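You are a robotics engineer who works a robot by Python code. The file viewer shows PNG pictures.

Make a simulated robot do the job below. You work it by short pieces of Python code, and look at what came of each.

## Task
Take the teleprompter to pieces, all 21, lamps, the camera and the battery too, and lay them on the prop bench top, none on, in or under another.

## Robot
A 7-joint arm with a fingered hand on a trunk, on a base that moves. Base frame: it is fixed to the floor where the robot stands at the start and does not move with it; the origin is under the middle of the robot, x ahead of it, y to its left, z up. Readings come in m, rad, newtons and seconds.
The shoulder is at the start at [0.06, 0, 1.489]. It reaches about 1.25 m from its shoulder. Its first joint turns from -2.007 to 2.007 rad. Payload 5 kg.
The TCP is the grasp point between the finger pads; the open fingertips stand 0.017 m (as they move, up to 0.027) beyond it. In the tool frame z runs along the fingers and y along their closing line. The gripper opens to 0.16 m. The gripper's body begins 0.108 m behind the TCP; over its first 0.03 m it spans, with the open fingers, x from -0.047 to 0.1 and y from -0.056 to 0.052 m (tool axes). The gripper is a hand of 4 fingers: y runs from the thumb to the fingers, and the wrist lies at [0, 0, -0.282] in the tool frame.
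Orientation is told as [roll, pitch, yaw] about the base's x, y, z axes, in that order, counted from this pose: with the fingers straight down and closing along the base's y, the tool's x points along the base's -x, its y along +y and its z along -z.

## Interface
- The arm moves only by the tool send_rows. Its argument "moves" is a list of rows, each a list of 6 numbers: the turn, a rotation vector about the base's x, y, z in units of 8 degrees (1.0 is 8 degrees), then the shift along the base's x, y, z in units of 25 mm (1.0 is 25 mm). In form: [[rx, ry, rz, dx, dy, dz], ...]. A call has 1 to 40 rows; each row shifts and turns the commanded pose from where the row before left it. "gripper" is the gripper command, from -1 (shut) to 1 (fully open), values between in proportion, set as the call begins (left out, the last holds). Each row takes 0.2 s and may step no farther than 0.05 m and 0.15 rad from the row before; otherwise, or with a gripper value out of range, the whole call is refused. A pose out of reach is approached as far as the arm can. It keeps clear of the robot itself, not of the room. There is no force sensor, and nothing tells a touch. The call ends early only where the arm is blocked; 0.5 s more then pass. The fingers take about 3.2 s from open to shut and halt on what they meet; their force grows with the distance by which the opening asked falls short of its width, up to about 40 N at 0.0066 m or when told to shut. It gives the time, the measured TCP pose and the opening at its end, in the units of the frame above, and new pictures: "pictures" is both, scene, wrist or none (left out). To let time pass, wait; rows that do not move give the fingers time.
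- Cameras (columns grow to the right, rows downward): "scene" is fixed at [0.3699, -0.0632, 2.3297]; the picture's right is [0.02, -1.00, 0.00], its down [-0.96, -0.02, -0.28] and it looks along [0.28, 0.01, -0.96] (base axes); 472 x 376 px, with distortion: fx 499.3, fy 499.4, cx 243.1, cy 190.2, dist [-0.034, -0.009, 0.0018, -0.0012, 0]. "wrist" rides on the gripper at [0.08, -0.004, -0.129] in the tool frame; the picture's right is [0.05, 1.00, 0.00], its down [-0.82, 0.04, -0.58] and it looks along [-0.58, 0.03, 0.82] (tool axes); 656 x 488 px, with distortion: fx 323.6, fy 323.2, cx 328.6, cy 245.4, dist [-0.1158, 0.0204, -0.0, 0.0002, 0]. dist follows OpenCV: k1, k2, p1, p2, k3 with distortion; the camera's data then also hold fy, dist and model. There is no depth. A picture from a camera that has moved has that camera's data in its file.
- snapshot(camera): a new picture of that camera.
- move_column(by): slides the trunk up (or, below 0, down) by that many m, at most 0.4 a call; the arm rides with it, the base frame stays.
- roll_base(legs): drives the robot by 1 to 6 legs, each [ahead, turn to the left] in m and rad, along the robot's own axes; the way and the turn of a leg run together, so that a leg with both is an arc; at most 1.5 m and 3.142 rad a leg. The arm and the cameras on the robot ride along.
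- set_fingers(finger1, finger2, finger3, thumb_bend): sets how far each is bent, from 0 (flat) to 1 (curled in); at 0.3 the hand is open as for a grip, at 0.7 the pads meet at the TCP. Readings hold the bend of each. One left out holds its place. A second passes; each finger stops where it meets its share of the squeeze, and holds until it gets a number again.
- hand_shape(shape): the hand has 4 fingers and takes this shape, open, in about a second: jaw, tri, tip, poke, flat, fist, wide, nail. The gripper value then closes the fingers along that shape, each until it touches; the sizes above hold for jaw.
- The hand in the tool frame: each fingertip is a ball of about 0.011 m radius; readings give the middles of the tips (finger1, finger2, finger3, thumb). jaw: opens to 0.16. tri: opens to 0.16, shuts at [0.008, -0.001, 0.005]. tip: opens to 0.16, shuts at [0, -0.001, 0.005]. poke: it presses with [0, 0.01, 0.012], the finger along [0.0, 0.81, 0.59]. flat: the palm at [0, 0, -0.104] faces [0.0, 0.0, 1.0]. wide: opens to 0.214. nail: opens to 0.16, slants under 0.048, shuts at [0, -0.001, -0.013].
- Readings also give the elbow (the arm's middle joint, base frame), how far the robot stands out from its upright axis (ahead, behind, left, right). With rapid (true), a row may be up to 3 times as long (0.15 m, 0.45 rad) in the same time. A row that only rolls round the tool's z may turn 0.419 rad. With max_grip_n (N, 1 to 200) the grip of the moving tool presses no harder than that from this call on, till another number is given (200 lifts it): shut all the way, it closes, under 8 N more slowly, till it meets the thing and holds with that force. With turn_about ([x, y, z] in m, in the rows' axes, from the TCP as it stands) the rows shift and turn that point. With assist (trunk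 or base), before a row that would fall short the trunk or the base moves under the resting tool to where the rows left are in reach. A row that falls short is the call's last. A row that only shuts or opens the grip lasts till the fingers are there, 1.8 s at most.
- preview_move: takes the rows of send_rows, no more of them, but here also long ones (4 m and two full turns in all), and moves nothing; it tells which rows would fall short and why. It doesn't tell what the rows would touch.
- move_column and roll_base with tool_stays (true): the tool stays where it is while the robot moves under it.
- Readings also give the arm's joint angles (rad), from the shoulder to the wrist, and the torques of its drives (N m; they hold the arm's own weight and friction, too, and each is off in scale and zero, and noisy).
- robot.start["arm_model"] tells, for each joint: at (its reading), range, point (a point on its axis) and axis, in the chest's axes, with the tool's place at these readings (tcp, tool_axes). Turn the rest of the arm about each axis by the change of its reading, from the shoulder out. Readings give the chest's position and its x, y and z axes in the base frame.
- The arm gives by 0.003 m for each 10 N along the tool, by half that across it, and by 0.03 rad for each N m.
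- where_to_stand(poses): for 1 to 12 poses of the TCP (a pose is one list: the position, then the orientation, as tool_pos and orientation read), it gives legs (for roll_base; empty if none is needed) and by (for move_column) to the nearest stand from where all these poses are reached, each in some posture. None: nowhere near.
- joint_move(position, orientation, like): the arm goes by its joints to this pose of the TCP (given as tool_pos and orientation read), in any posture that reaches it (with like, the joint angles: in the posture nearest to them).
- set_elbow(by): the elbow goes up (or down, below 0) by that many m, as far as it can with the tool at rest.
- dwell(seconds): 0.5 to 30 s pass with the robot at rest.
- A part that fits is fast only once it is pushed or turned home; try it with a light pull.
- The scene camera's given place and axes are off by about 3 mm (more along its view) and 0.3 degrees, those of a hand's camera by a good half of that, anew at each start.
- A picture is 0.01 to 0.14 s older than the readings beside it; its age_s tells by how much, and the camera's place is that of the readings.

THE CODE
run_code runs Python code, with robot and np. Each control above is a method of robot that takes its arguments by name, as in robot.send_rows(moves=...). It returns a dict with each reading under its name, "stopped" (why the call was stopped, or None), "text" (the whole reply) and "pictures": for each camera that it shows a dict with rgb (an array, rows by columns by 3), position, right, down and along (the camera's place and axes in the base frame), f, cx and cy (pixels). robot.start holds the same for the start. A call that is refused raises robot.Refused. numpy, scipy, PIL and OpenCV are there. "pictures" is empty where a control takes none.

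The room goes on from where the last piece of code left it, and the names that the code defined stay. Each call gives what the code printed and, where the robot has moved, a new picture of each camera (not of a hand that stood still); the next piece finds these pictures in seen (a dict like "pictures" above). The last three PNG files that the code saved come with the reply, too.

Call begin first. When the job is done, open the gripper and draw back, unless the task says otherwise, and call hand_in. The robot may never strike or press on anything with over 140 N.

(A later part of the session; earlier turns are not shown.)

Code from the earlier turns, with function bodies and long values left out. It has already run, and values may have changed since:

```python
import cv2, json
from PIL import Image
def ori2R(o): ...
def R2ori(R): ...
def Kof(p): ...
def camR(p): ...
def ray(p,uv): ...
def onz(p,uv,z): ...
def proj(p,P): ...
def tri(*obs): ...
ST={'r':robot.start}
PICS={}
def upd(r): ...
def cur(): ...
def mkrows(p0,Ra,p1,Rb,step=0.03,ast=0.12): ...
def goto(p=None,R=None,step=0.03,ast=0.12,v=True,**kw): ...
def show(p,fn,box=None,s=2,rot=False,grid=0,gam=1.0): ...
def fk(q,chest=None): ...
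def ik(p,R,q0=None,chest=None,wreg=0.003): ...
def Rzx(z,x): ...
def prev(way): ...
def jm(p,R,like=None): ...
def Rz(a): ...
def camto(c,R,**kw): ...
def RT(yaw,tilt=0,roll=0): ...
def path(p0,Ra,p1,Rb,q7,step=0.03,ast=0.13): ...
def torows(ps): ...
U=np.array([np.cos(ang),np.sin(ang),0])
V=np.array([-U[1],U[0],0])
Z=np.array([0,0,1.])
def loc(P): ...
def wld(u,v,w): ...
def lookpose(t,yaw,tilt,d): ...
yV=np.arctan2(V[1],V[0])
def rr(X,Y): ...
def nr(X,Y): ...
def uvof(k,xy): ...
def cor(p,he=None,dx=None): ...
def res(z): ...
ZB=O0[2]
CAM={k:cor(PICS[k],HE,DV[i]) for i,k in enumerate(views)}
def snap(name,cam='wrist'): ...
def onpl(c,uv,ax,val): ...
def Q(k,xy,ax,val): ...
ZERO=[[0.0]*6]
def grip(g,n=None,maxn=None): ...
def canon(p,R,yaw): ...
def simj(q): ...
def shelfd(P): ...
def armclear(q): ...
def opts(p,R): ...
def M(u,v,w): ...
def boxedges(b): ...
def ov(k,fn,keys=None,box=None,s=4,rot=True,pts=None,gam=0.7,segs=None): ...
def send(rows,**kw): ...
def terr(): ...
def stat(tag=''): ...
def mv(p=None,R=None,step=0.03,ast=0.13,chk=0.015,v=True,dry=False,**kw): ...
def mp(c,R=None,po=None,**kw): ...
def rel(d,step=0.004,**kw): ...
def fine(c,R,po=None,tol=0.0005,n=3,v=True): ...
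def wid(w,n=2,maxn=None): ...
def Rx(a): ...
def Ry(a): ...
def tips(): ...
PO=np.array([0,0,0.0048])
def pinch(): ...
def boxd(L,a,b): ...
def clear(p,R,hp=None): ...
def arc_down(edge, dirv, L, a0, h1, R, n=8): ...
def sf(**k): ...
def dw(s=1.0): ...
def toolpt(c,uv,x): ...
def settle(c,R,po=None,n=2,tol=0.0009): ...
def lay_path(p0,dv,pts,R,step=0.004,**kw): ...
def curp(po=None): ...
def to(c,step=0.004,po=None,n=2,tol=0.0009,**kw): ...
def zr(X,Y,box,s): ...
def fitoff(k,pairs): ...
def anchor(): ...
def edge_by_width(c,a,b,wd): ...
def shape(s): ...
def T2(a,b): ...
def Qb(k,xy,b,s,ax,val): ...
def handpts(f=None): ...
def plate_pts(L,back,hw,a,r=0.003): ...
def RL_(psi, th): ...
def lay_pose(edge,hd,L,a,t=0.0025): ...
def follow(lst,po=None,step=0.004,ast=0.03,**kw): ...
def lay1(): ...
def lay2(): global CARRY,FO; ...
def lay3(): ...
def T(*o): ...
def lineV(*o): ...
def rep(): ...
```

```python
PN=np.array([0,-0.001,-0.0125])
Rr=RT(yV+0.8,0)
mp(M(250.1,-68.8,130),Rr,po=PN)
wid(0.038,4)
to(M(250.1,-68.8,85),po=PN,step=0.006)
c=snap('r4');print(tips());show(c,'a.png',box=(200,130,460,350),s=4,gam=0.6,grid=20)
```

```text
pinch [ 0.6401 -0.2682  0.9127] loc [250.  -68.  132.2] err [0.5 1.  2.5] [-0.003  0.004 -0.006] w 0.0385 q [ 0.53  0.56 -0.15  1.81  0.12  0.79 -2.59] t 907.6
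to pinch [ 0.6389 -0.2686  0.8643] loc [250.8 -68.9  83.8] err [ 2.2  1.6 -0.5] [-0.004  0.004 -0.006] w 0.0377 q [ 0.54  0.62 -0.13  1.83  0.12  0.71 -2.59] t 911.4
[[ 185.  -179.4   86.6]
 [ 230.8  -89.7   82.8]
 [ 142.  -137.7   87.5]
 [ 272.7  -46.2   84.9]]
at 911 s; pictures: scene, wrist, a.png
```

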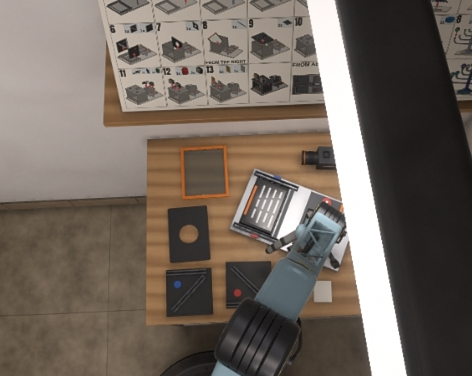

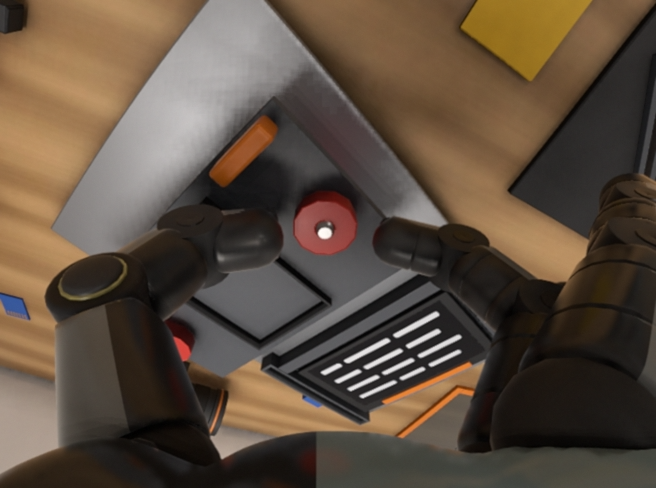

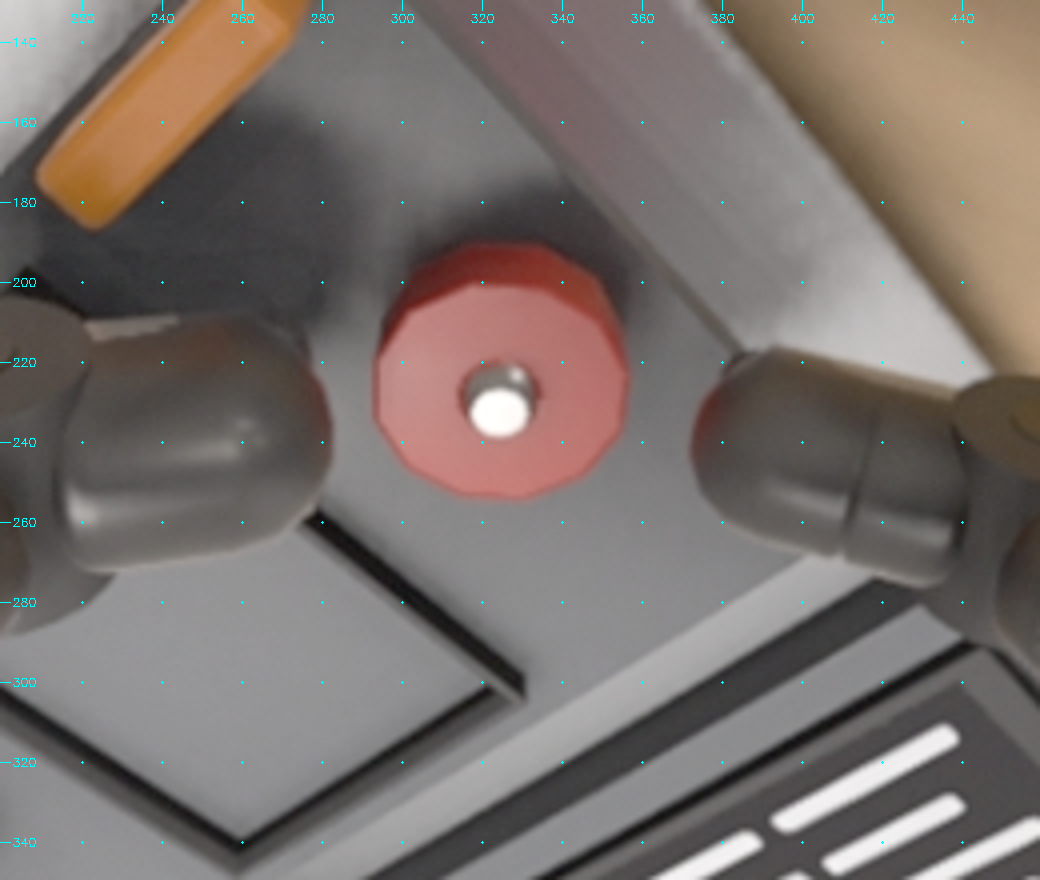

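```python
X=loc(onz(c,(324.5,227),ZB+0.0697))*1000;print(X)
to(M(X[0],X[1],78),po=PN,step=0.003)
def rep(po=None):
    po=PO if po is None else po
    r=ST['r'];print('p',np.round(loc(curp(po))*1000,1),'cmdz %.1f'%(loc(ST['cmd'][0]+ST['cmd'][1]@po)[2]*1000),'w %.1f'%(r['gripper_width']*1000),np.round(np.array(r['fingertips'])[[1,3]]*1000,1).tolist(),np.round(r['joint torques'],1))
rep(PN)
for i in range(4):
    rel(-Z*0.0015,v=False);dw(0.5);rep(PN)
```

```text
[249.5315 -66.9501  69.7   ]
to pinch [ 0.6405 -0.2676  0.8596] loc [249.3 -67.8  79.1] err [2.2 0.5 1.8] [-0.005  0.003 -0.004] w 0.0377 q [ 0.54  0.63 -0.13  1.82  0.12  0.7  -2.59] t 913.5
p [250.3 -67.6  78.9] cmdz 77.1 w 37.7 [[-0.3, 28.7, -11.5], [-0.9, -31.7, -14.0]] [  4.4 -35.7  -9.1 -15.9   0.2   0.4  -0.2]
p [249.3 -68.5  77.8] cmdz 75.6 w 37.7 [[-0.3, 28.7, -11.5], [-0.9, -31.7, -14.0]] [  2.5 -37.5  -8.8 -15.5   0.1   0.4  -0.3]
p [248.2 -67.4  76.2] cmdz 74.1 w 37.7 [[-0.3, 28.7, -11.5], [-0.9, -31.7, -14.0]] [  2.5 -36.7  -7.4 -16.8   0.    0.3  -0.4]
p [248.5 -67.7  74. ] cmdz 72.6 w 37.7 [[-0.3, 28.7, -11.5], [-0.9, -31.7, -14.0]] [  3.8 -37.2  -8.2 -16.    0.1   0.4  -0.3]
p [248.  -67.6  72.8] cmdz 71.1 w 37.7 [[-0.3, 28.7, -11.5], [-0.9, -31.7, -14.0]] [  2.7 -35.6  -8.2 -14.9   0.    0.   -0.2]
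at 918 s; pictures: scene, wrist
```

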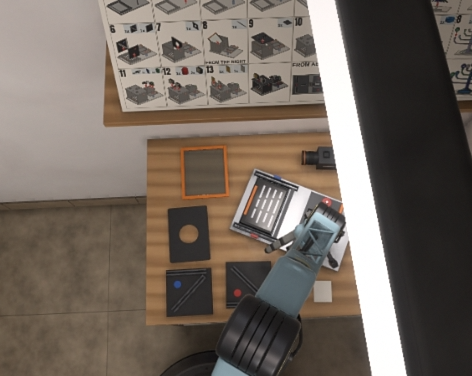

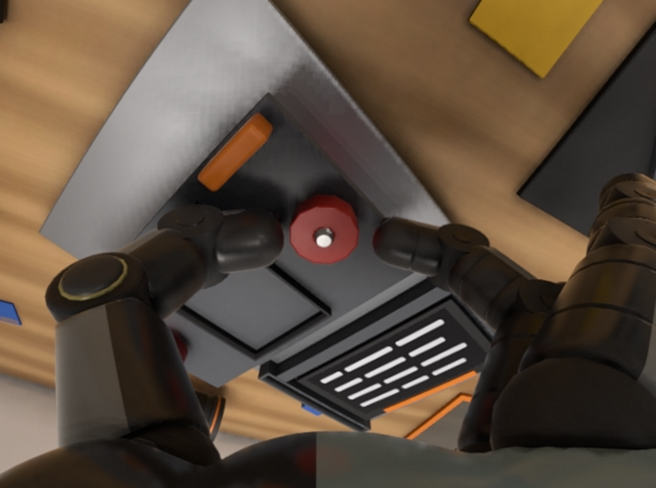

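```python
c=snap('r5');X=loc(onz(c,(324.5,234),ZB+0.0697))*1000;print(X,tips()[[1,3]].mean(0))
d=X-loc(curp(PN))*1000
rel((U*d[0]+V*d[1])/1000,v=False);dw(0.5);rep(PN)
for i in range(2):
    rel(-Z*0.001,v=False);dw(0.5);rep(PN)
c=snap('r5');show(c,'a.png',box=(220,160,440,320),s=4,gam=0.5,grid=20)
```

```text
[248.2902 -66.2957  69.7   ] [247.85 -66.85  73.05]
p [248.6 -66.5  73.5] cmdz 71.1 w 37.7 [[-0.3, 28.7, -11.5], [-0.1, -30.7, -14.9]] [  3.4 -37.   -9.6 -16.7   0.1  -0.1  -0.3]
p [248.7 -66.5  73.3] cmdz 70.1 w 37.7 [[-0.3, 28.7, -11.5], [-0.1, -30.7, -14.9]] [  3.6 -35.3 -10.  -14.4   0.   -0.   -0.5]
p [248.7 -67.1  72.2] cmdz 69.1 w 37.4 [[-0.3, 28.7, -11.5], [-0.1, -30.7, -14.9]] [  4.5 -34.1  -8.3 -14.5   0.1  -0.2  -0.6]
at 920 s; pictures: scene, wrist, a.png
```

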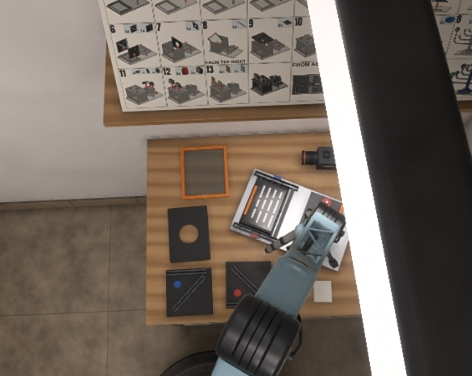

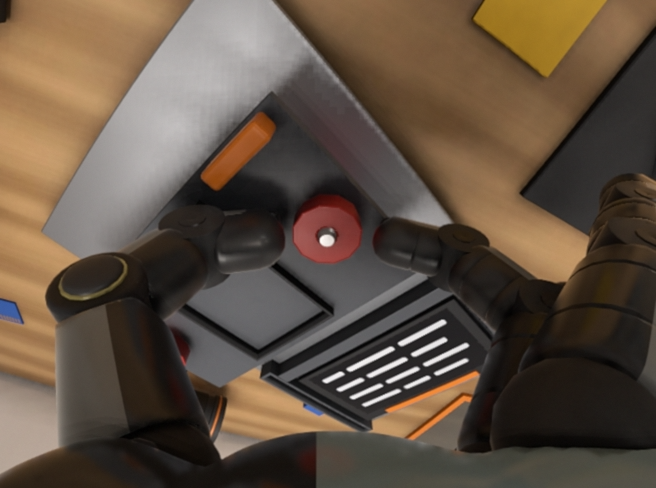

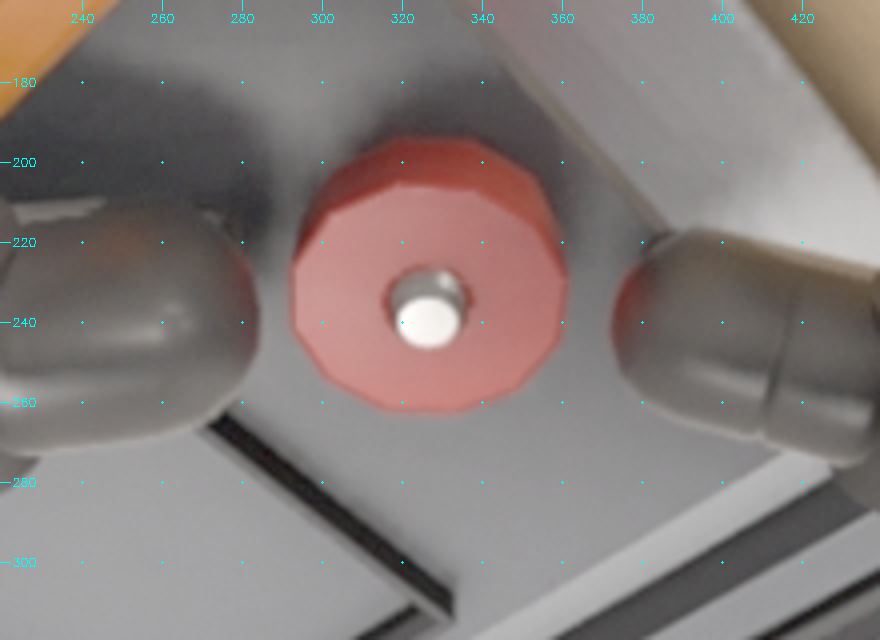

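```python
rel(Z*0.001,v=False);grip(-1,10,5);rep(PN)
c=snap('w');show(c,'a.png',box=(220,160,440,320),s=4,gam=0.5,grid=20)
rel(Z*0.008,step=0.008,v=False);rep(PN)
c=snap('w');show(c,'b.png',box=(220,160,440,320),s=4,gam=0.5,grid=20)
```

```text
p [248.4 -68.3  72. ] cmdz 70.1 w 25.5 [[-0.4, 22.4, -12.2], [0.7, -26.4, -13.3]] [  4.2 -37.6  -8.8 -16.   -0.1  -0.1  -0.2]
p [247.6 -66.9  79.7] cmdz 78.1 w 23.2 [[0.2, 20.5, -12.0], [-0.3, -24.9, -14.5]] [  4.6 -37.  -10.4 -15.   -0.5   0.6  -0.3]
at 924 s; pictures: scene, wrist, a.png, b.png
```

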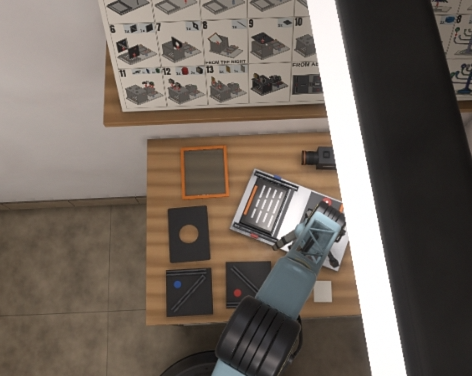

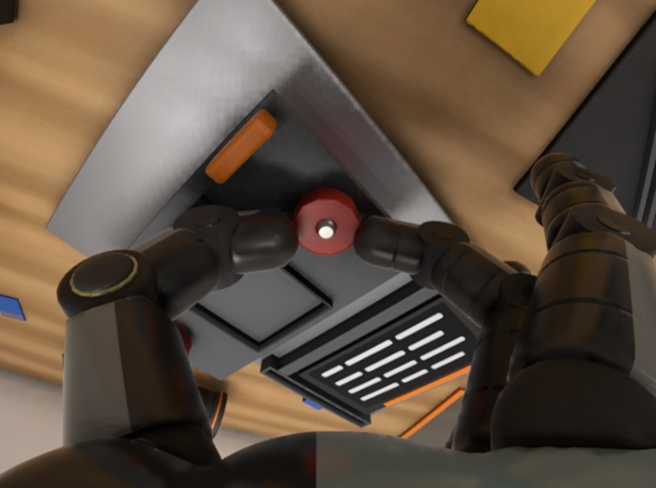

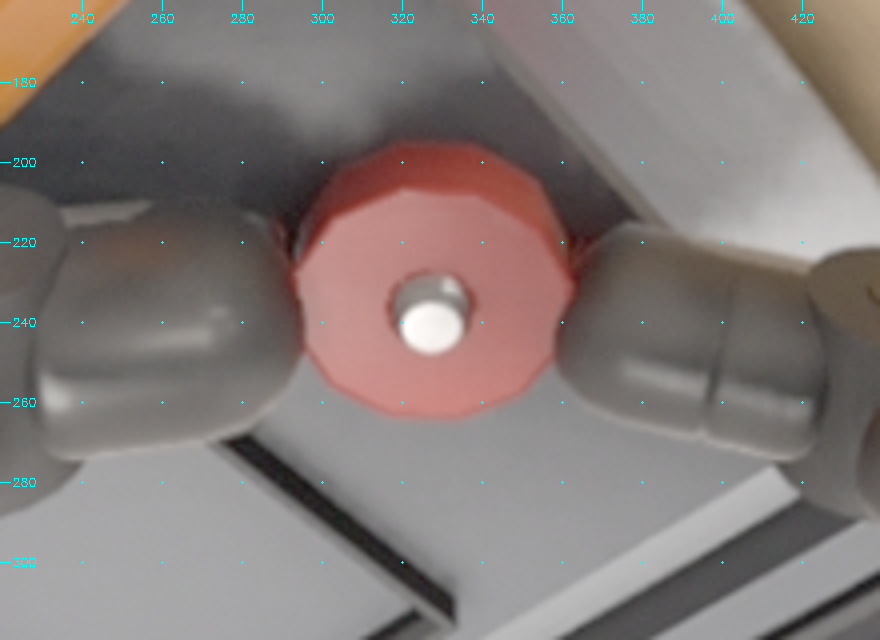

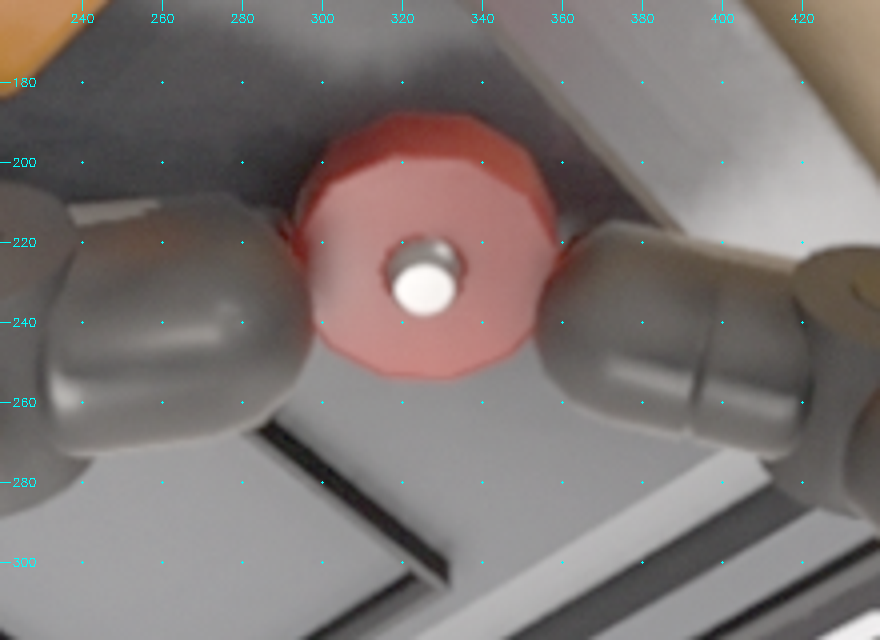

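```python
grip(-1,6,12);rep(PN)
ims=[]
for i in range(3):
    rel(Z*0.0015,v=False);rep(PN)
    c=snap('w');ims.append(cv2.resize((255*(c['rgb'][170:290,260:400]/255.)**0.5).astype(np.uint8),None,fx=3,fy=3,interpolation=cv2.INTER_CUBIC))
Image.fromarray(np.hstack(ims)).save('a.png')
```

```text
p [247.6 -66.8  80. ] cmdz 78.1 w 22.1 [[0.2, 20.5, -12.0], [-0.3, -24.9, -14.5]] [  4.  -35.3  -9.6 -16.4  -0.1   0.3  -0.3]
p [247.8 -66.7  80.6] cmdz 79.6 w 21.7 [[-0.2, 19.9, -11.4], [-0.3, -24.9, -14.5]] [  4.2 -35.6  -9.4 -17.5  -0.2   0.1  -0.5]
p [250.2 -66.5  82.8] cmdz 81.1 w 20.0 [[-0.4, 21.2, -11.7], [-0.3, -24.9, -14.5]] [  3.4 -38.   -8.9 -17.1  -0.1  -0.1  -0.3]
p [249.5 -65.4  82.7] cmdz 82.6 w 19.2 [[-0.4, 21.2, -11.7], [-0.2, -24.3, -13.3]] [  3.4 -39.7  -8.  -18.8   0.4  -0.4  -0.4]
at 928 s; pictures: scene, wrist, a.png
```

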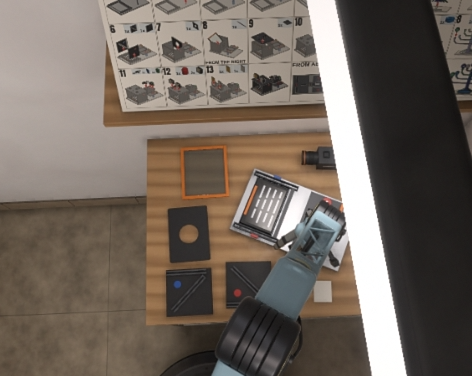

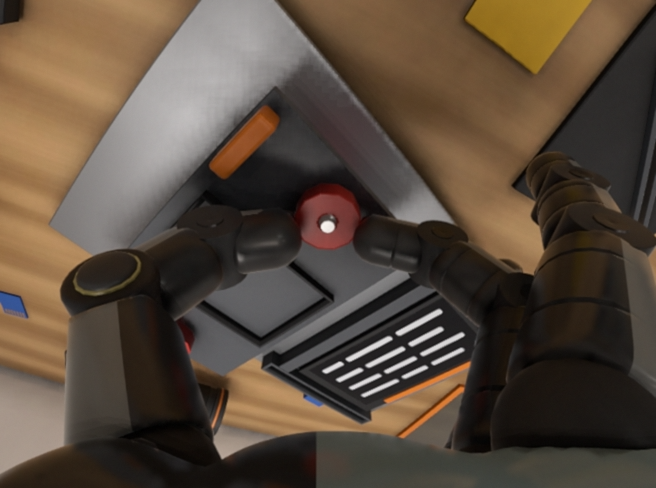

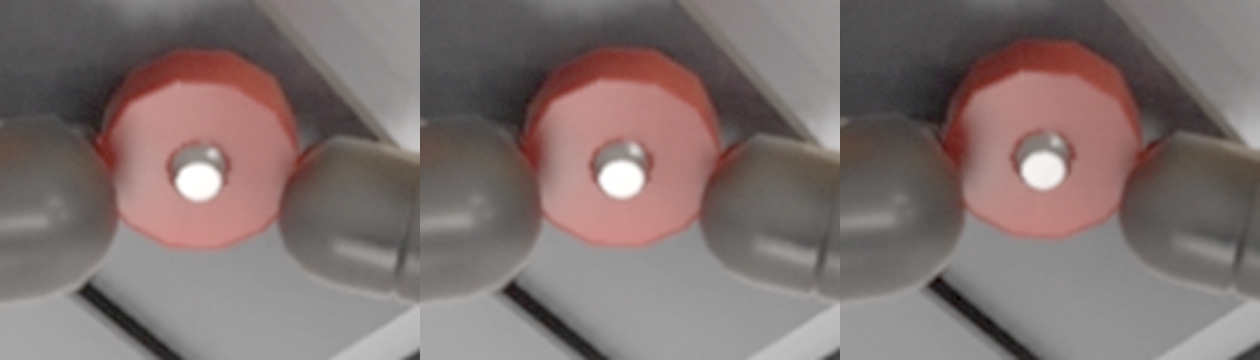

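```python
rel(-Z*0.002,v=False);wid(0.04,8);rel(Z*0.045,step=0.012);anchor()
shape('tip');wid(0.038,8)
c=snap('r6');show(c,'b.png',box=(280,120,380,220),s=8,gam=0.6,grid=10)
mp(M(249.5,-67.8,125),RT(-0.85,0))
to(M(249.5,-67.8,88),step=0.008)
c=snap('r7');show(c,'a.png',box=(220,140,440,300),s=4,gam=0.5,grid=20)
show(PICS['q2'],'c.png',box=(330,60,440,190),s=8,rot=False)
```

```text
pinch [ 0.6408 -0.2687  0.9091] loc [250.1 -67.1 128.6] err [2.2 0.6 3.2] [-0.003  0.003 -0.004] w 0.0389 q [ 0.53  0.56 -0.15  1.8   0.12  0.79 -2.59] t 932.4
 pinch [ 0.6408 -0.2655  0.9026] loc [247.2 -68.3 122.1] err [-2.3 -0.2 -2.3] [-0.002  0.001 -0.002] w 0.0382 q [ 0.29  0.58 -0.45  1.8   0.33  0.83 -1.47] t 940.0
to pinch [ 0.6395 -0.268   0.8677] loc [250.  -68.6  87.2] err [-1.1 -0.  -2.9] [-0.005  0.001  0.002] w 0.0382 q [ 0.3   0.63 -0.44  1.82  0.36  0.78 -1.5 ] t 942.5
at 943 s; pictures: scene, wrist, b.png, a.png, c.png
```

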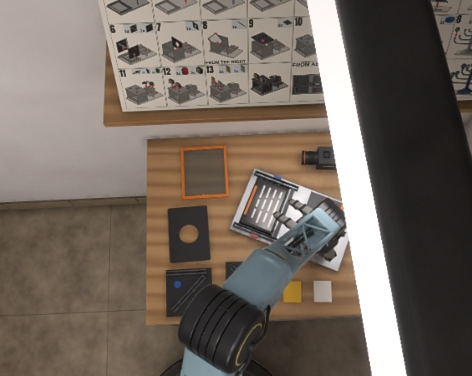

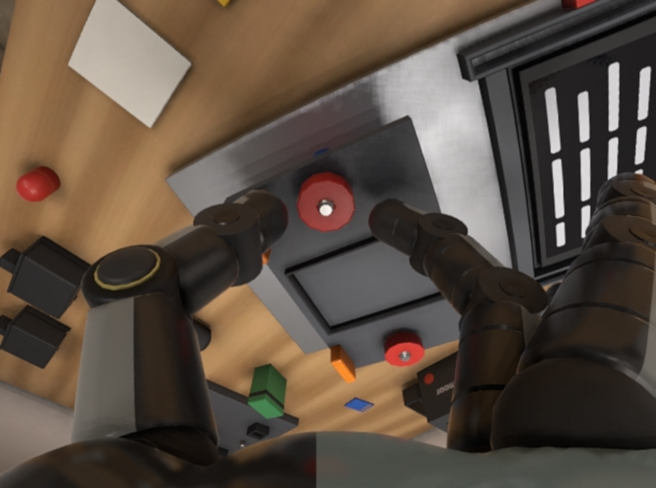

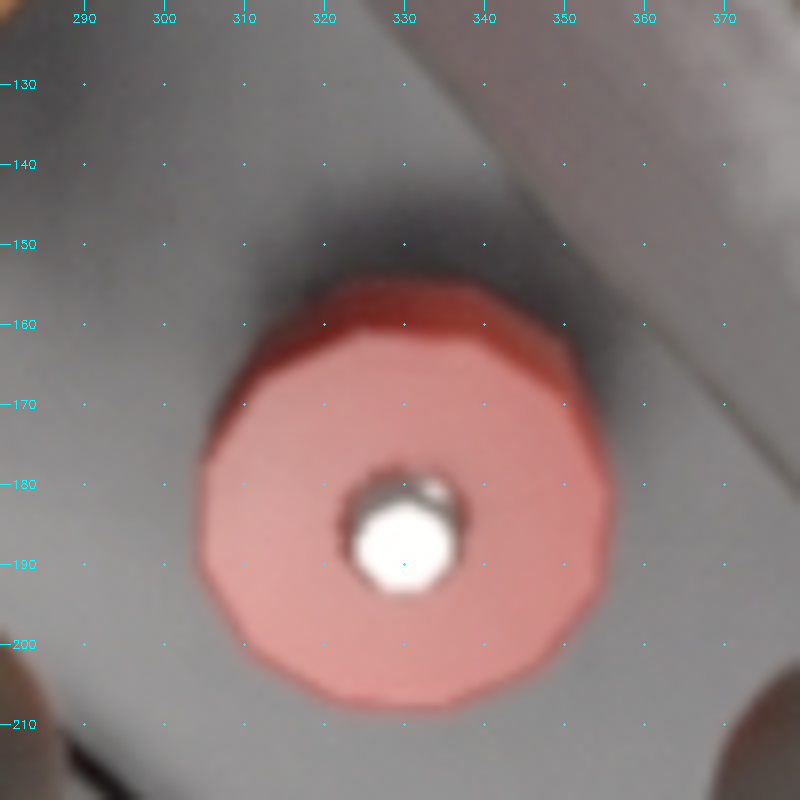

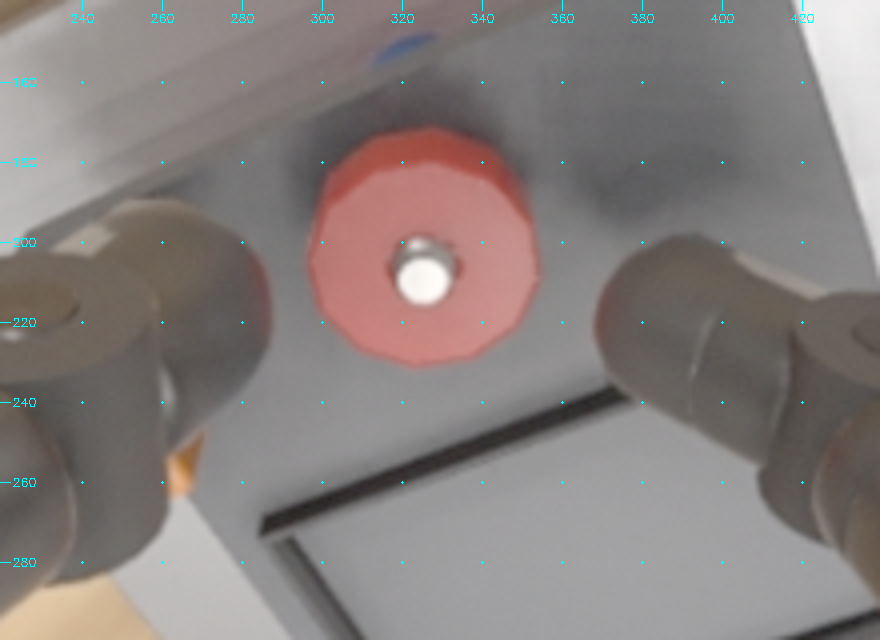

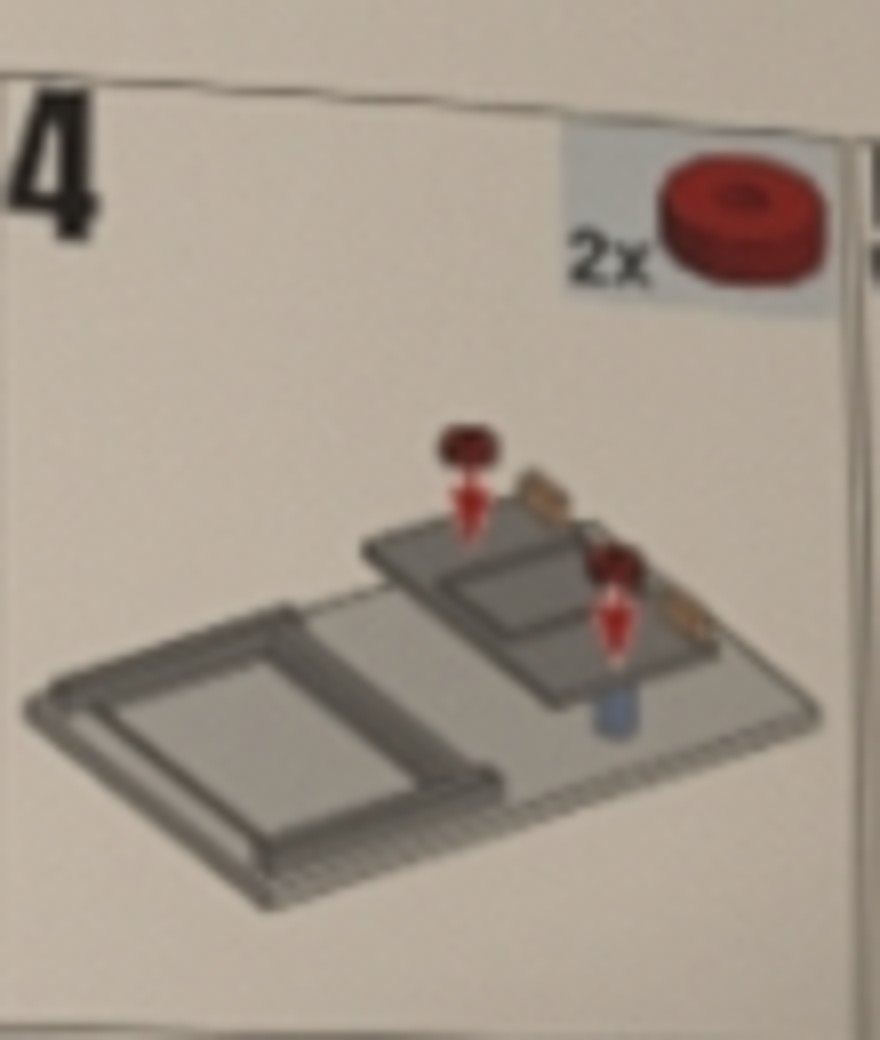

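```python
X=loc(onz(c,(326,205.5),ZB+0.0697))*1000;print(X)
to(M(X[0],X[1],74),step=0.003);rep()
grip(-1,8,8);rep();print(ST['r']['fingertips'])
def crop(c,box=(260,160,400,280),s=3): return cv2.resize((255*(c['rgb'][box[1]:box[3],box[0]:box[2]]/255.)**0.5).astype(np.uint8),None,fx=s,fy=s,interpolation=cv2.INTER_CUBIC)
ims=[crop(snap('w'))]
for i in range(5):
    cc=ST['cmd'][0]+ST['cmd'][1]@np.array([0,-0.001,0.005]);mp(cc,Rz(0.08)@ST['cmd'][1],po=np.array([0,-0.001,0.005]),chk=None,v=False,ast=0.04);rep();ims.append(crop(snap('w')))
Image.fromarray(np.vstack([np.hstack(ims[:3]),np.hstack(ims[3:])])).save('a.png')
```

```text
[251.6169 -66.7261  69.7   ]
to pinch [ 0.6403 -0.2694  0.8536] loc [251.  -67.4  73.1] err [-1.8 -1.3 -3. ] [-0.005  0.001  0.002] w 0.0382 q [ 0.32  0.65 -0.43  1.82  0.37  0.76 -1.51] t 944.8
p [251.  -67.2  73.7] cmdz 76.7 w 38.2 [[0.2, 29.8, 6.1], [0.2, -32.8, 4.8]] [  4.2 -35.6 -12.8 -15.7   0.2   0.1  -0.4]
p [251.3 -66.2  74.4] cmdz 76.7 w 24.3 [[0.2, 20.2, 5.4], [0.6, -24.6, 4.0]] [  1.5 -37.4 -12.  -18.    0.6  -0.1  -0.3]
[[0.0304, 0.0995, 0.0027], [0.0002, 0.0202, 0.0054], [-0.0301, 0.0984, 0.0022], [0.0006, -0.0246, 0.004]]
p [251.3 -66.4  74.4] cmdz 76.7 w 24.2 [[0.2, 20.2, 5.4], [0.6, -24.6, 4.0]] [  3.7 -36.8 -12.1 -19.    0.3  -0.5  -0.4]
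p [251.6 -66.5  74.5] cmdz 76.7 w 23.7 [[0.2, 20.2, 5.4], [0.6, -24.6, 4.0]] [  3.6 -37.  -12.5 -16.4  -0.    0.3  -0.5]
p [250.9 -65.4  73.6] cmdz 76.7 w 24.0 [[0.0, 21.4, 5.6], [-0.9, -23.8, 3.3]] [  2.5 -36.7 -12.6 -16.2   0.    0.   -0.6]
p [251.  -65.3  73.5] cmdz 76.7 w 24.0 [[0.0, 21.4, 5.6], [-0.9, -23.8, 3.3]] [  4.9 -36.7 -11.8 -15.6  -0.   -0.4  -0.5]
p [250.8 -65.2  73.5] cmdz 76.7 w 24.0 [[0.0, 21.4, 5.6], [-0.9, -23.8, 3.3]] [  4.1 -36.3 -12.  -18.5  -0.1   0.1  -0.5]
at 950 s; pictures: scene, wrist, a.png
```

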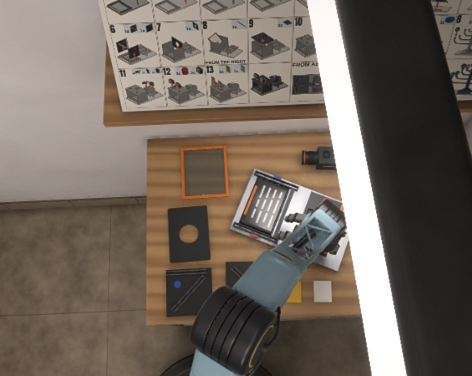

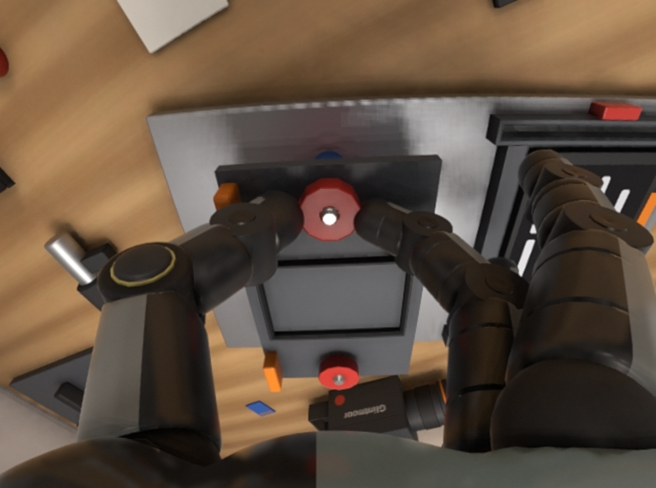

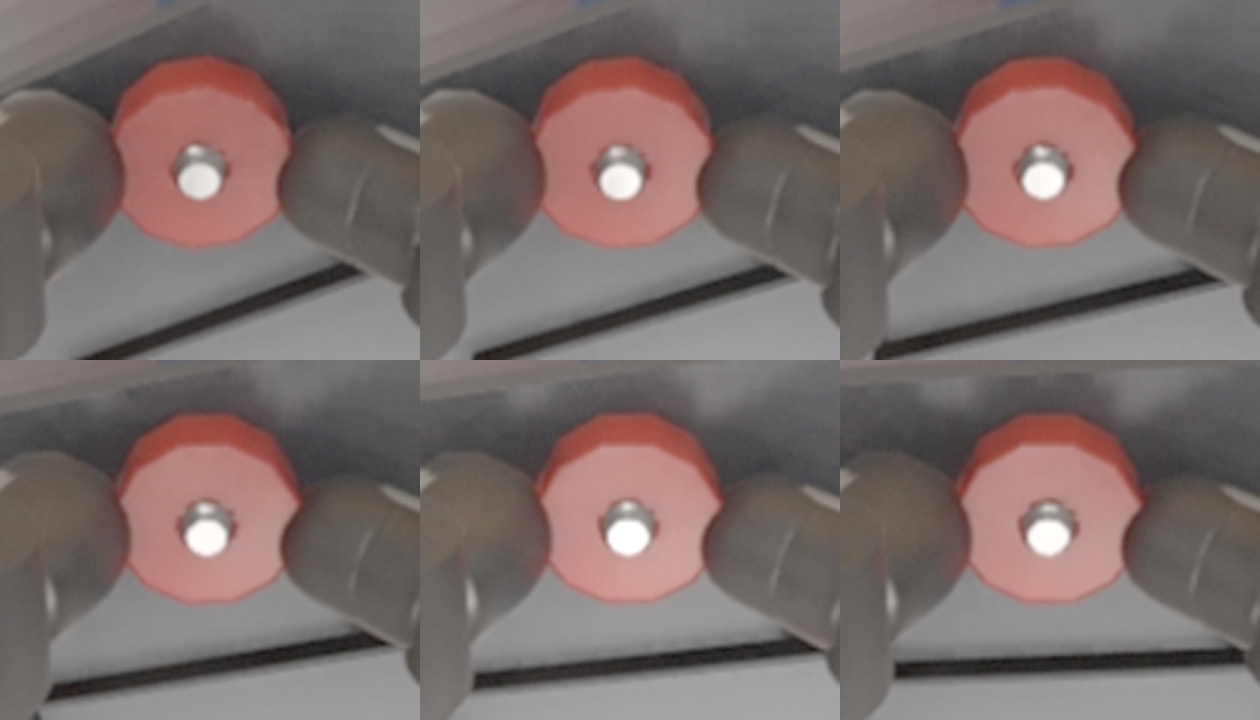

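```python
PA=np.array([0,-0.0015,0.005])
def turn(a,dz=0.0,ast=0.06):
    cc=ST['cmd'][0]+ST['cmd'][1]@PA;p0,Ra=ST['cmd'];n=int(np.ceil(abs(a)/ast));ps=[ST['cmd']]
    for i in range(1,n+1):
        R=Rz(a*i/n)@Ra;ps.append((cc+Z*dz*i/n-R@PA,R))
    r=send(torows(ps)+ZERO);assert not r['stopped'],r['text']
ims=[crop(snap('w'))]
for i in range(5):
    turn(0.24,0.0001);rep();ims.append(crop(snap('w')))
print(ST['r']['joint angles'])
Image.fromarray(np.vstack([np.hstack(ims[:3]),np.hstack(ims[3:])])).save('a.png')
```

```text
p [250.7 -65.4  74.2] cmdz 76.8 w 24.0 [[0.0, 21.4, 5.6], [-0.9, -23.8, 3.3]] [  3.9 -35.7 -11.4 -15.4  -0.    0.2  -0.4]
p [250.7 -65.9  74.4] cmdz 76.9 w 24.0 [[0.0, 21.4, 5.6], [-0.9, -23.8, 3.3]] [  7.4 -38.5 -12.2 -14.8  -0.6   0.2  -0.6]
p [250.5 -66.   74.5] cmdz 77.0 w 24.0 [[0.0, 21.4, 5.6], [-0.9, -23.8, 3.3]] [  6.9 -37.8 -12.1 -16.2  -0.9   0.3  -0.3]
p [249.9 -66.4  74. ] cmdz 77.1 w 24.1 [[0.0, 21.4, 5.6], [-0.9, -23.8, 3.3]] [  8.7 -38.3 -12.  -15.3  -0.7   0.6  -0.3]
p [250.6 -67.2  75.6] cmdz 77.2 w 24.1 [[0.0, 21.4, 5.6], [-0.9, -23.8, 3.3]] [ 10.7 -35.  -12.8 -15.8  -0.6   0.1  -0.3]
[0.517, 0.613, -0.161, 1.819, 0.143, 0.724, -2.927]
at 956 s; pictures: scene, wrist, a.png
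```

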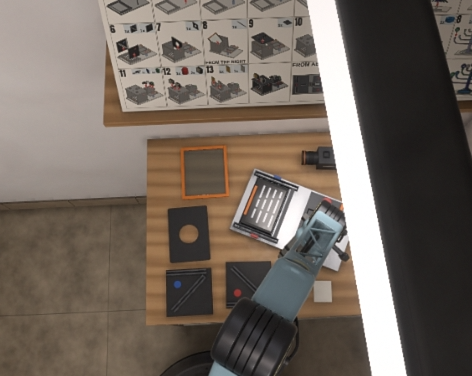

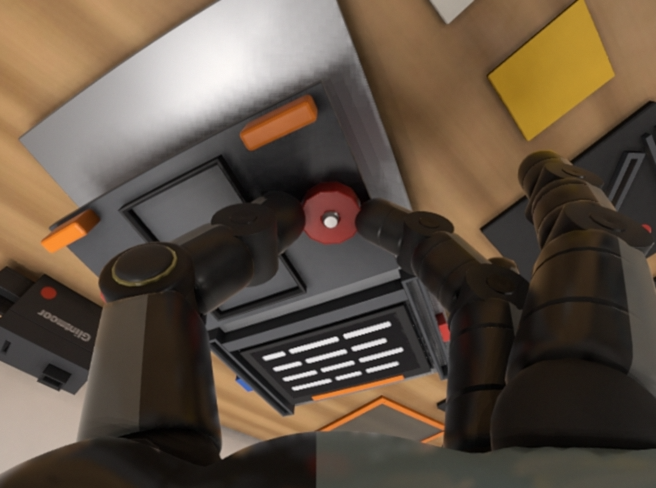

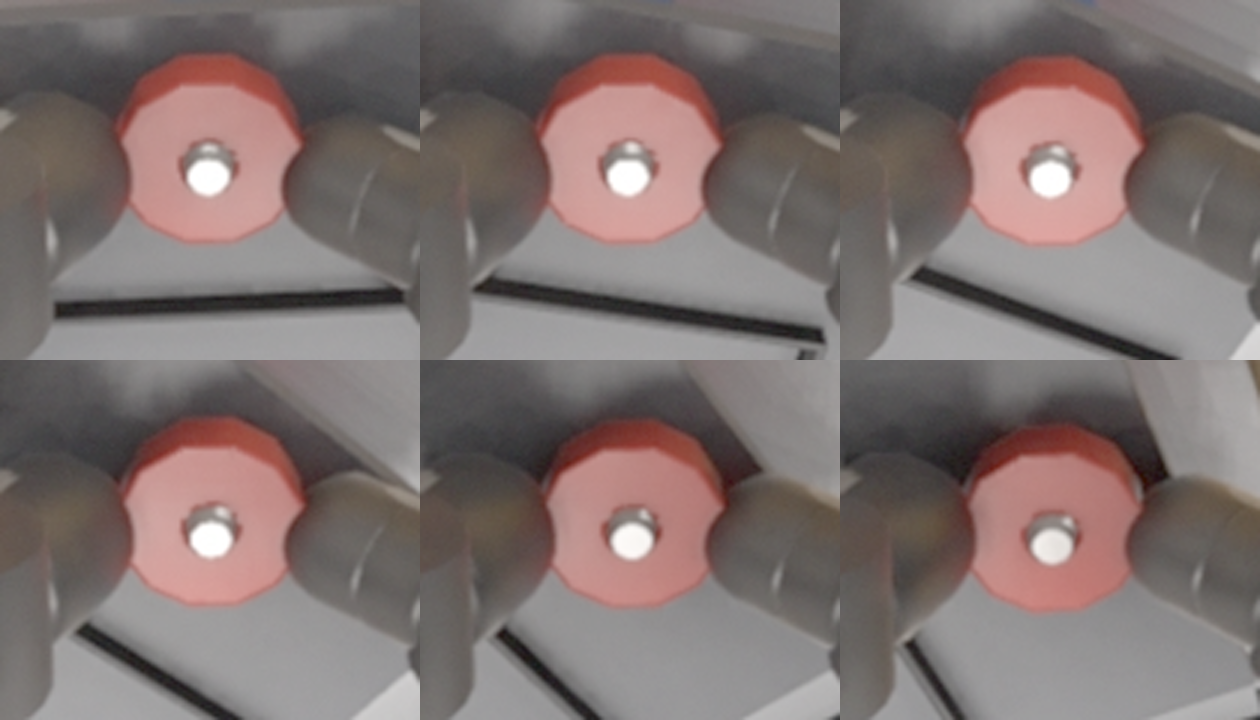

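```python
wid(0.038,8);rep();rel(Z*0.022,step=0.008);anchor()
mp(M(250.3,-67.8,96),RT(-0.85,0),chk=0.005)
to(M(250,-68.6,87.2),step=0.008)
c=snap('r8')
Image.fromarray(np.vstack([np.hstack([crop(CAM[k],(280,160,370,250),6) for k in('r7','r8')]),np.hstack([crop(CAM[k],(360,305,450,395),6) for k in('r7','r8')])])).save('a.png')
```

```text
p [252.3 -68.4  75.8] cmdz 77.2 w 36.7 [[0.1, 30.0, 5.8], [-0.1, -30.1, 3.8]] [  1.7 -34.9  -7.5 -16.3   0.5  -0.2  -0.5]
 pinch [ 0.6397 -0.2699  0.8756] loc [251.7 -67.7  95.1] err [-2.   0.4 -3.9] [-0.003  0.001 -0.003] w 0.0378 q [ 0.53  0.58 -0.14  1.81  0.11  0.76 -2.9 ] t 960.0
 pinch [ 0.6391 -0.2684  0.8774] loc [250.5 -68.8  96.9] err [ 0.6 -0.9  1.1] [-0.001  0.002 -0.003] w 0.0378 q [ 0.26  0.63 -0.51  1.81  0.42  0.8  -1.55] t 963.0
to pinch [ 0.6404 -0.2685  0.867 ] loc [250.2 -67.6  86.5] err [1.2 0.5 1. ] [-0.003  0.001  0.004] w 0.0378 q [ 0.25  0.65 -0.52  1.82  0.44  0.79 -1.57] t 964.6
at 965 s; pictures: scene, wrist, a.png
```

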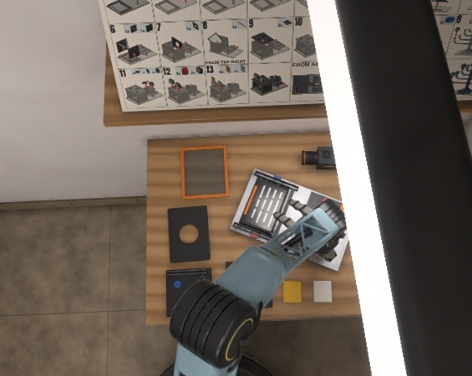

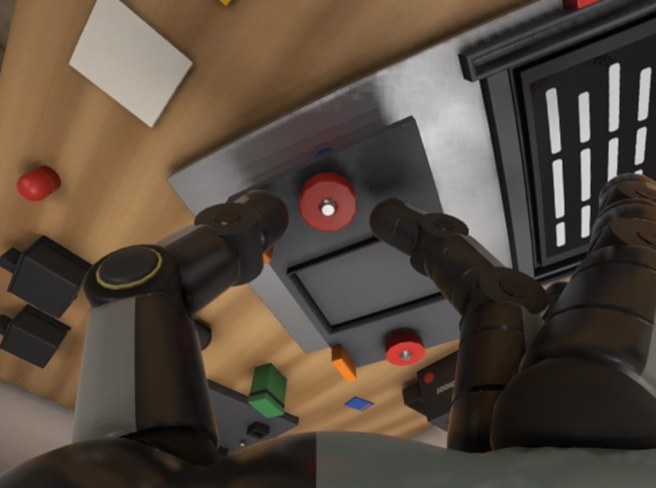

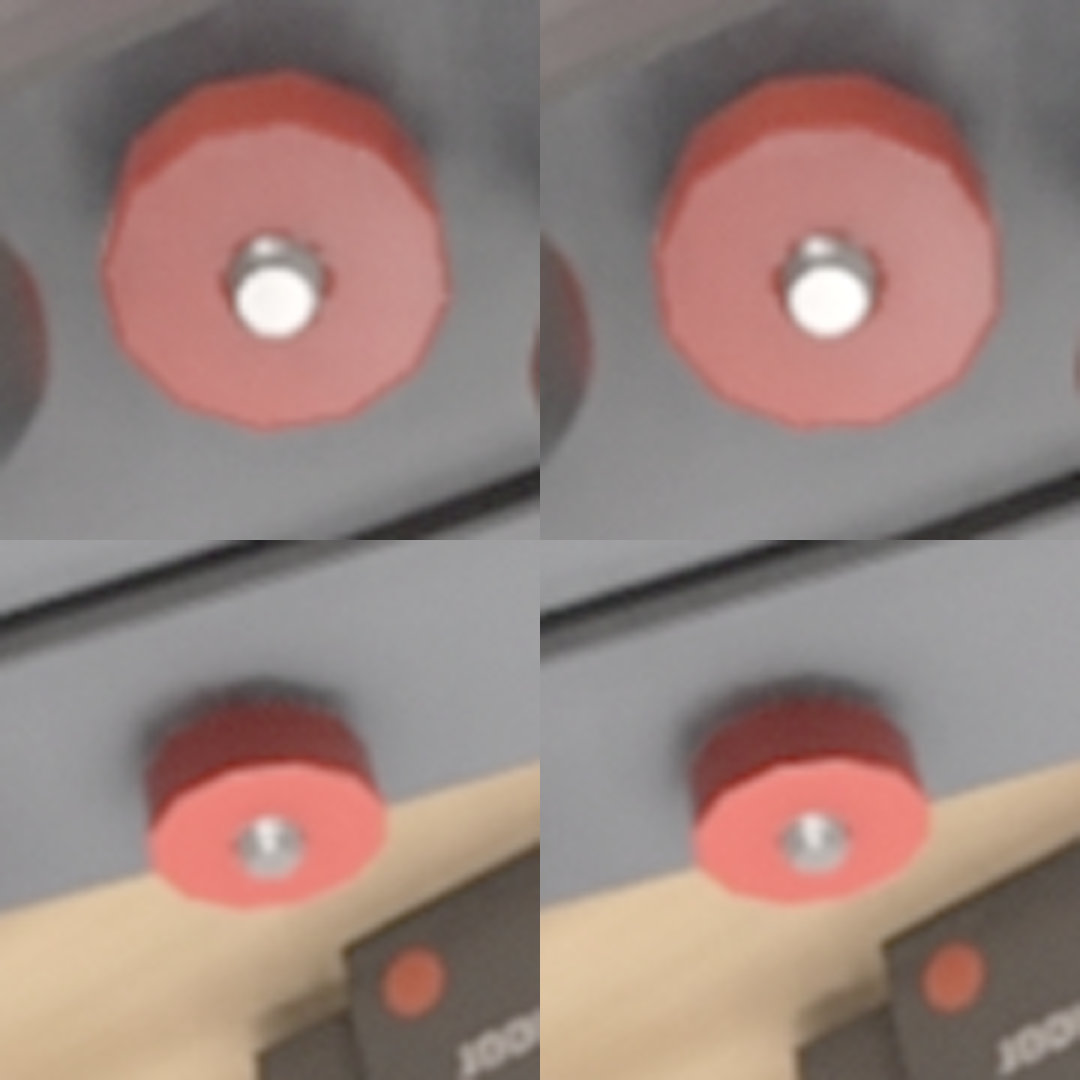

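```python
X=loc(onz(c,(328,206),ZB+0.070))*1000;print(X)
to(M(X[0],X[1],73.8),step=0.003);rep()
grip(-1,8,10);rep()
ims=[crop(snap('w'))]
for i in range(5):
    turn(0.3,0.0008);rep();ims.append(crop(snap('w')))
print(ST['r']['joint angles'])
Image.fromarray(np.vstack([np.hstack(ims[:3]),np.hstack(ims[3:])])).save('a.png')
```

```text
[250.7251 -65.8637  70.    ]
to pinch [ 0.6416 -0.2699  0.8541] loc [251.1 -65.9  73.6] err [ 1.8 -0.3  1.8] [-0.002  0.     0.002] w 0.0381 q [ 0.26  0.67 -0.51  1.81  0.44  0.78 -1.57] t 967.1
p [251.4 -65.8  73.8] cmdz 72.0 w 38.1 [[0.1, 30.0, 5.8], [0.4, -32.3, 4.2]] [  3.8 -35.4 -13.  -13.8   0.    0.3  -0.1]
p [251.7 -66.   73.3] cmdz 72.0 w 25.0 [[-0.7, 20.4, 5.6], [0.2, -24.9, 3.7]] [  1.5 -34.8 -10.4 -15.6   0.4   0.1  -0.6]
p [251.  -66.2  73.6] cmdz 72.8 w 24.5 [[-0.7, 20.4, 5.6], [0.2, -24.9, 3.7]] [  1.7 -35.6 -10.3 -14.8   0.6   0.8  -0.6]
p [250.5 -66.3  75.3] cmdz 73.6 w 24.1 [[0.3, 22.4, 6.0], [0.0, -23.3, 4.1]] [  3.9 -36.8 -10.4 -14.7  -0.1   1.2  -0.3]
p [250.1 -66.6  75.4] cmdz 74.4 w 24.0 [[0.3, 22.4, 6.0], [0.0, -23.3, 4.1]] [  3.4 -36.8 -10.1 -15.   -0.2   1.5  -0.2]
p [250.1 -66.3  74. ] cmdz 75.2 w 23.9 [[-0.2, 21.5, 6.4], [0.0, -23.3, 4.1]] [  6.  -37.  -11.3 -13.   -0.6   1.7  -0.2]
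p [250.1 -66.9  74.5] cmdz 76.0 w 23.2 [[-0.2, 21.5, 6.4], [0.0, -23.3, 4.1]] [  8.2 -37.8 -12.8 -16.1  -0.9   1.4  -0.3]
[0.534, 0.609, -0.136, 1.82, 0.124, 0.724, -2.812]
at 976 s; pictures: scene, wrist, a.png
```

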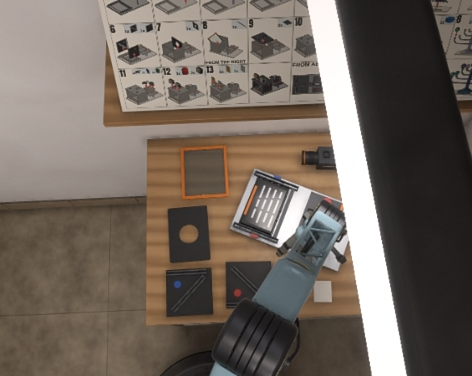

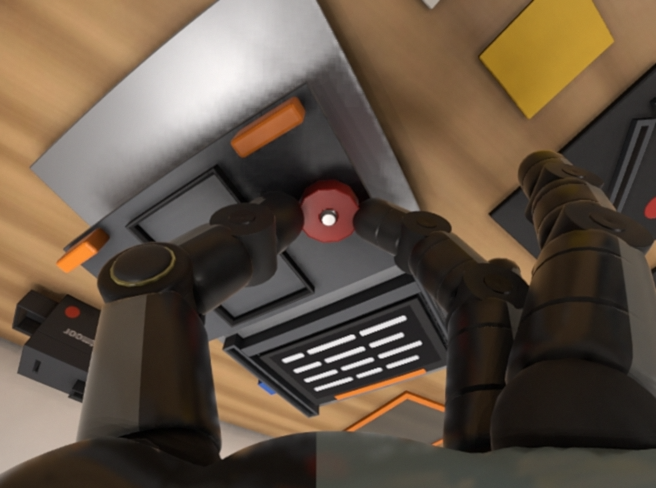

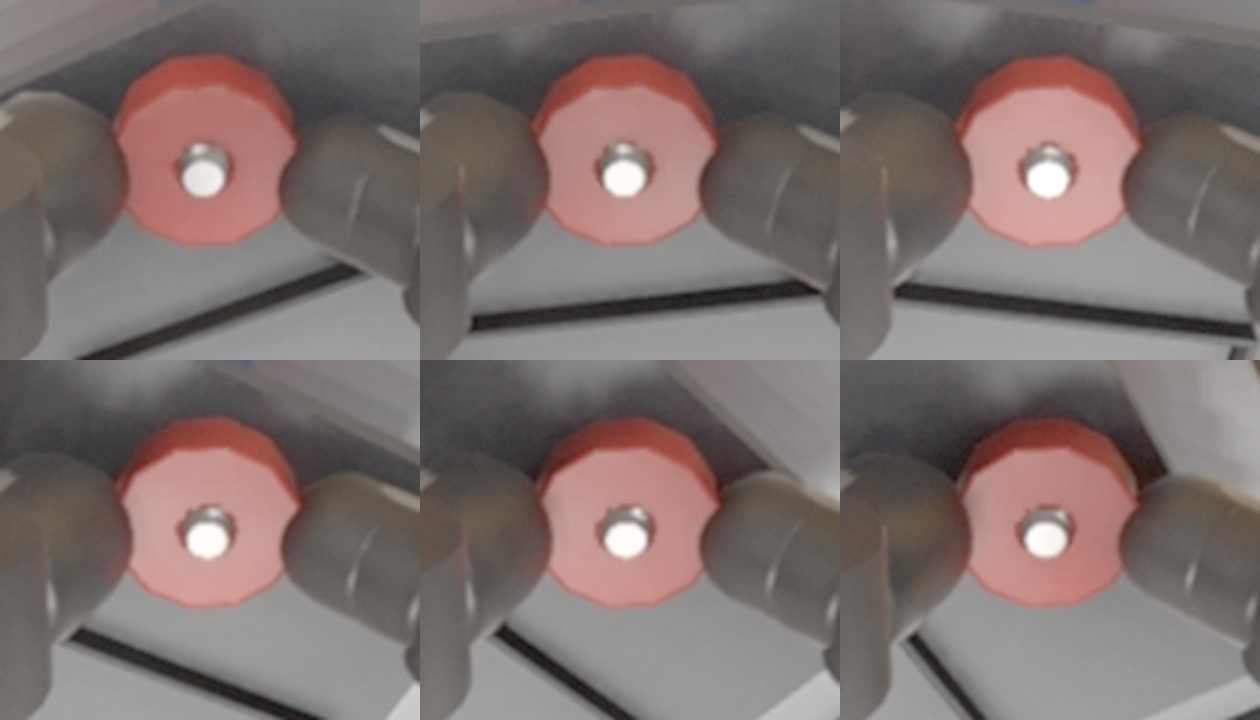

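```python
wid(0.038,6);rel(Z*0.015,step=0.008)
PA=np.array([0,0,0.005])
turn(-5.3,0,ast=0.3);stat();print(ST['r']["joints allow a turn about the tool's z of"])
c=snap('r9');show(c,'a.png',box=(220,140,440,300),s=4,gam=0.5,grid=20)
```

```text
 pinch [ 0.6389 -0.2693  0.875 ] loc [251.4 -68.7  94.5] err [ 1.4 -0.6  2.9] [-0.001  0.003 -0.001] w 0.0381 q [ 0.53  0.58 -0.14  1.82  0.12  0.75 -2.8 ] t 979.8
 pinch [ 0.6387 -0.27    0.8755] loc [252.2 -68.7  95. ] err [ 1.6 -0.7  3.4] [ 0.001 -0.006  0.001] w 0.0381 q [-0.18  1.04 -1.26  1.82  1.09  1.18  1.78] t 984.1
[1.222, -5.236]
at 984 s; pictures: scene, wrist, a.png
```

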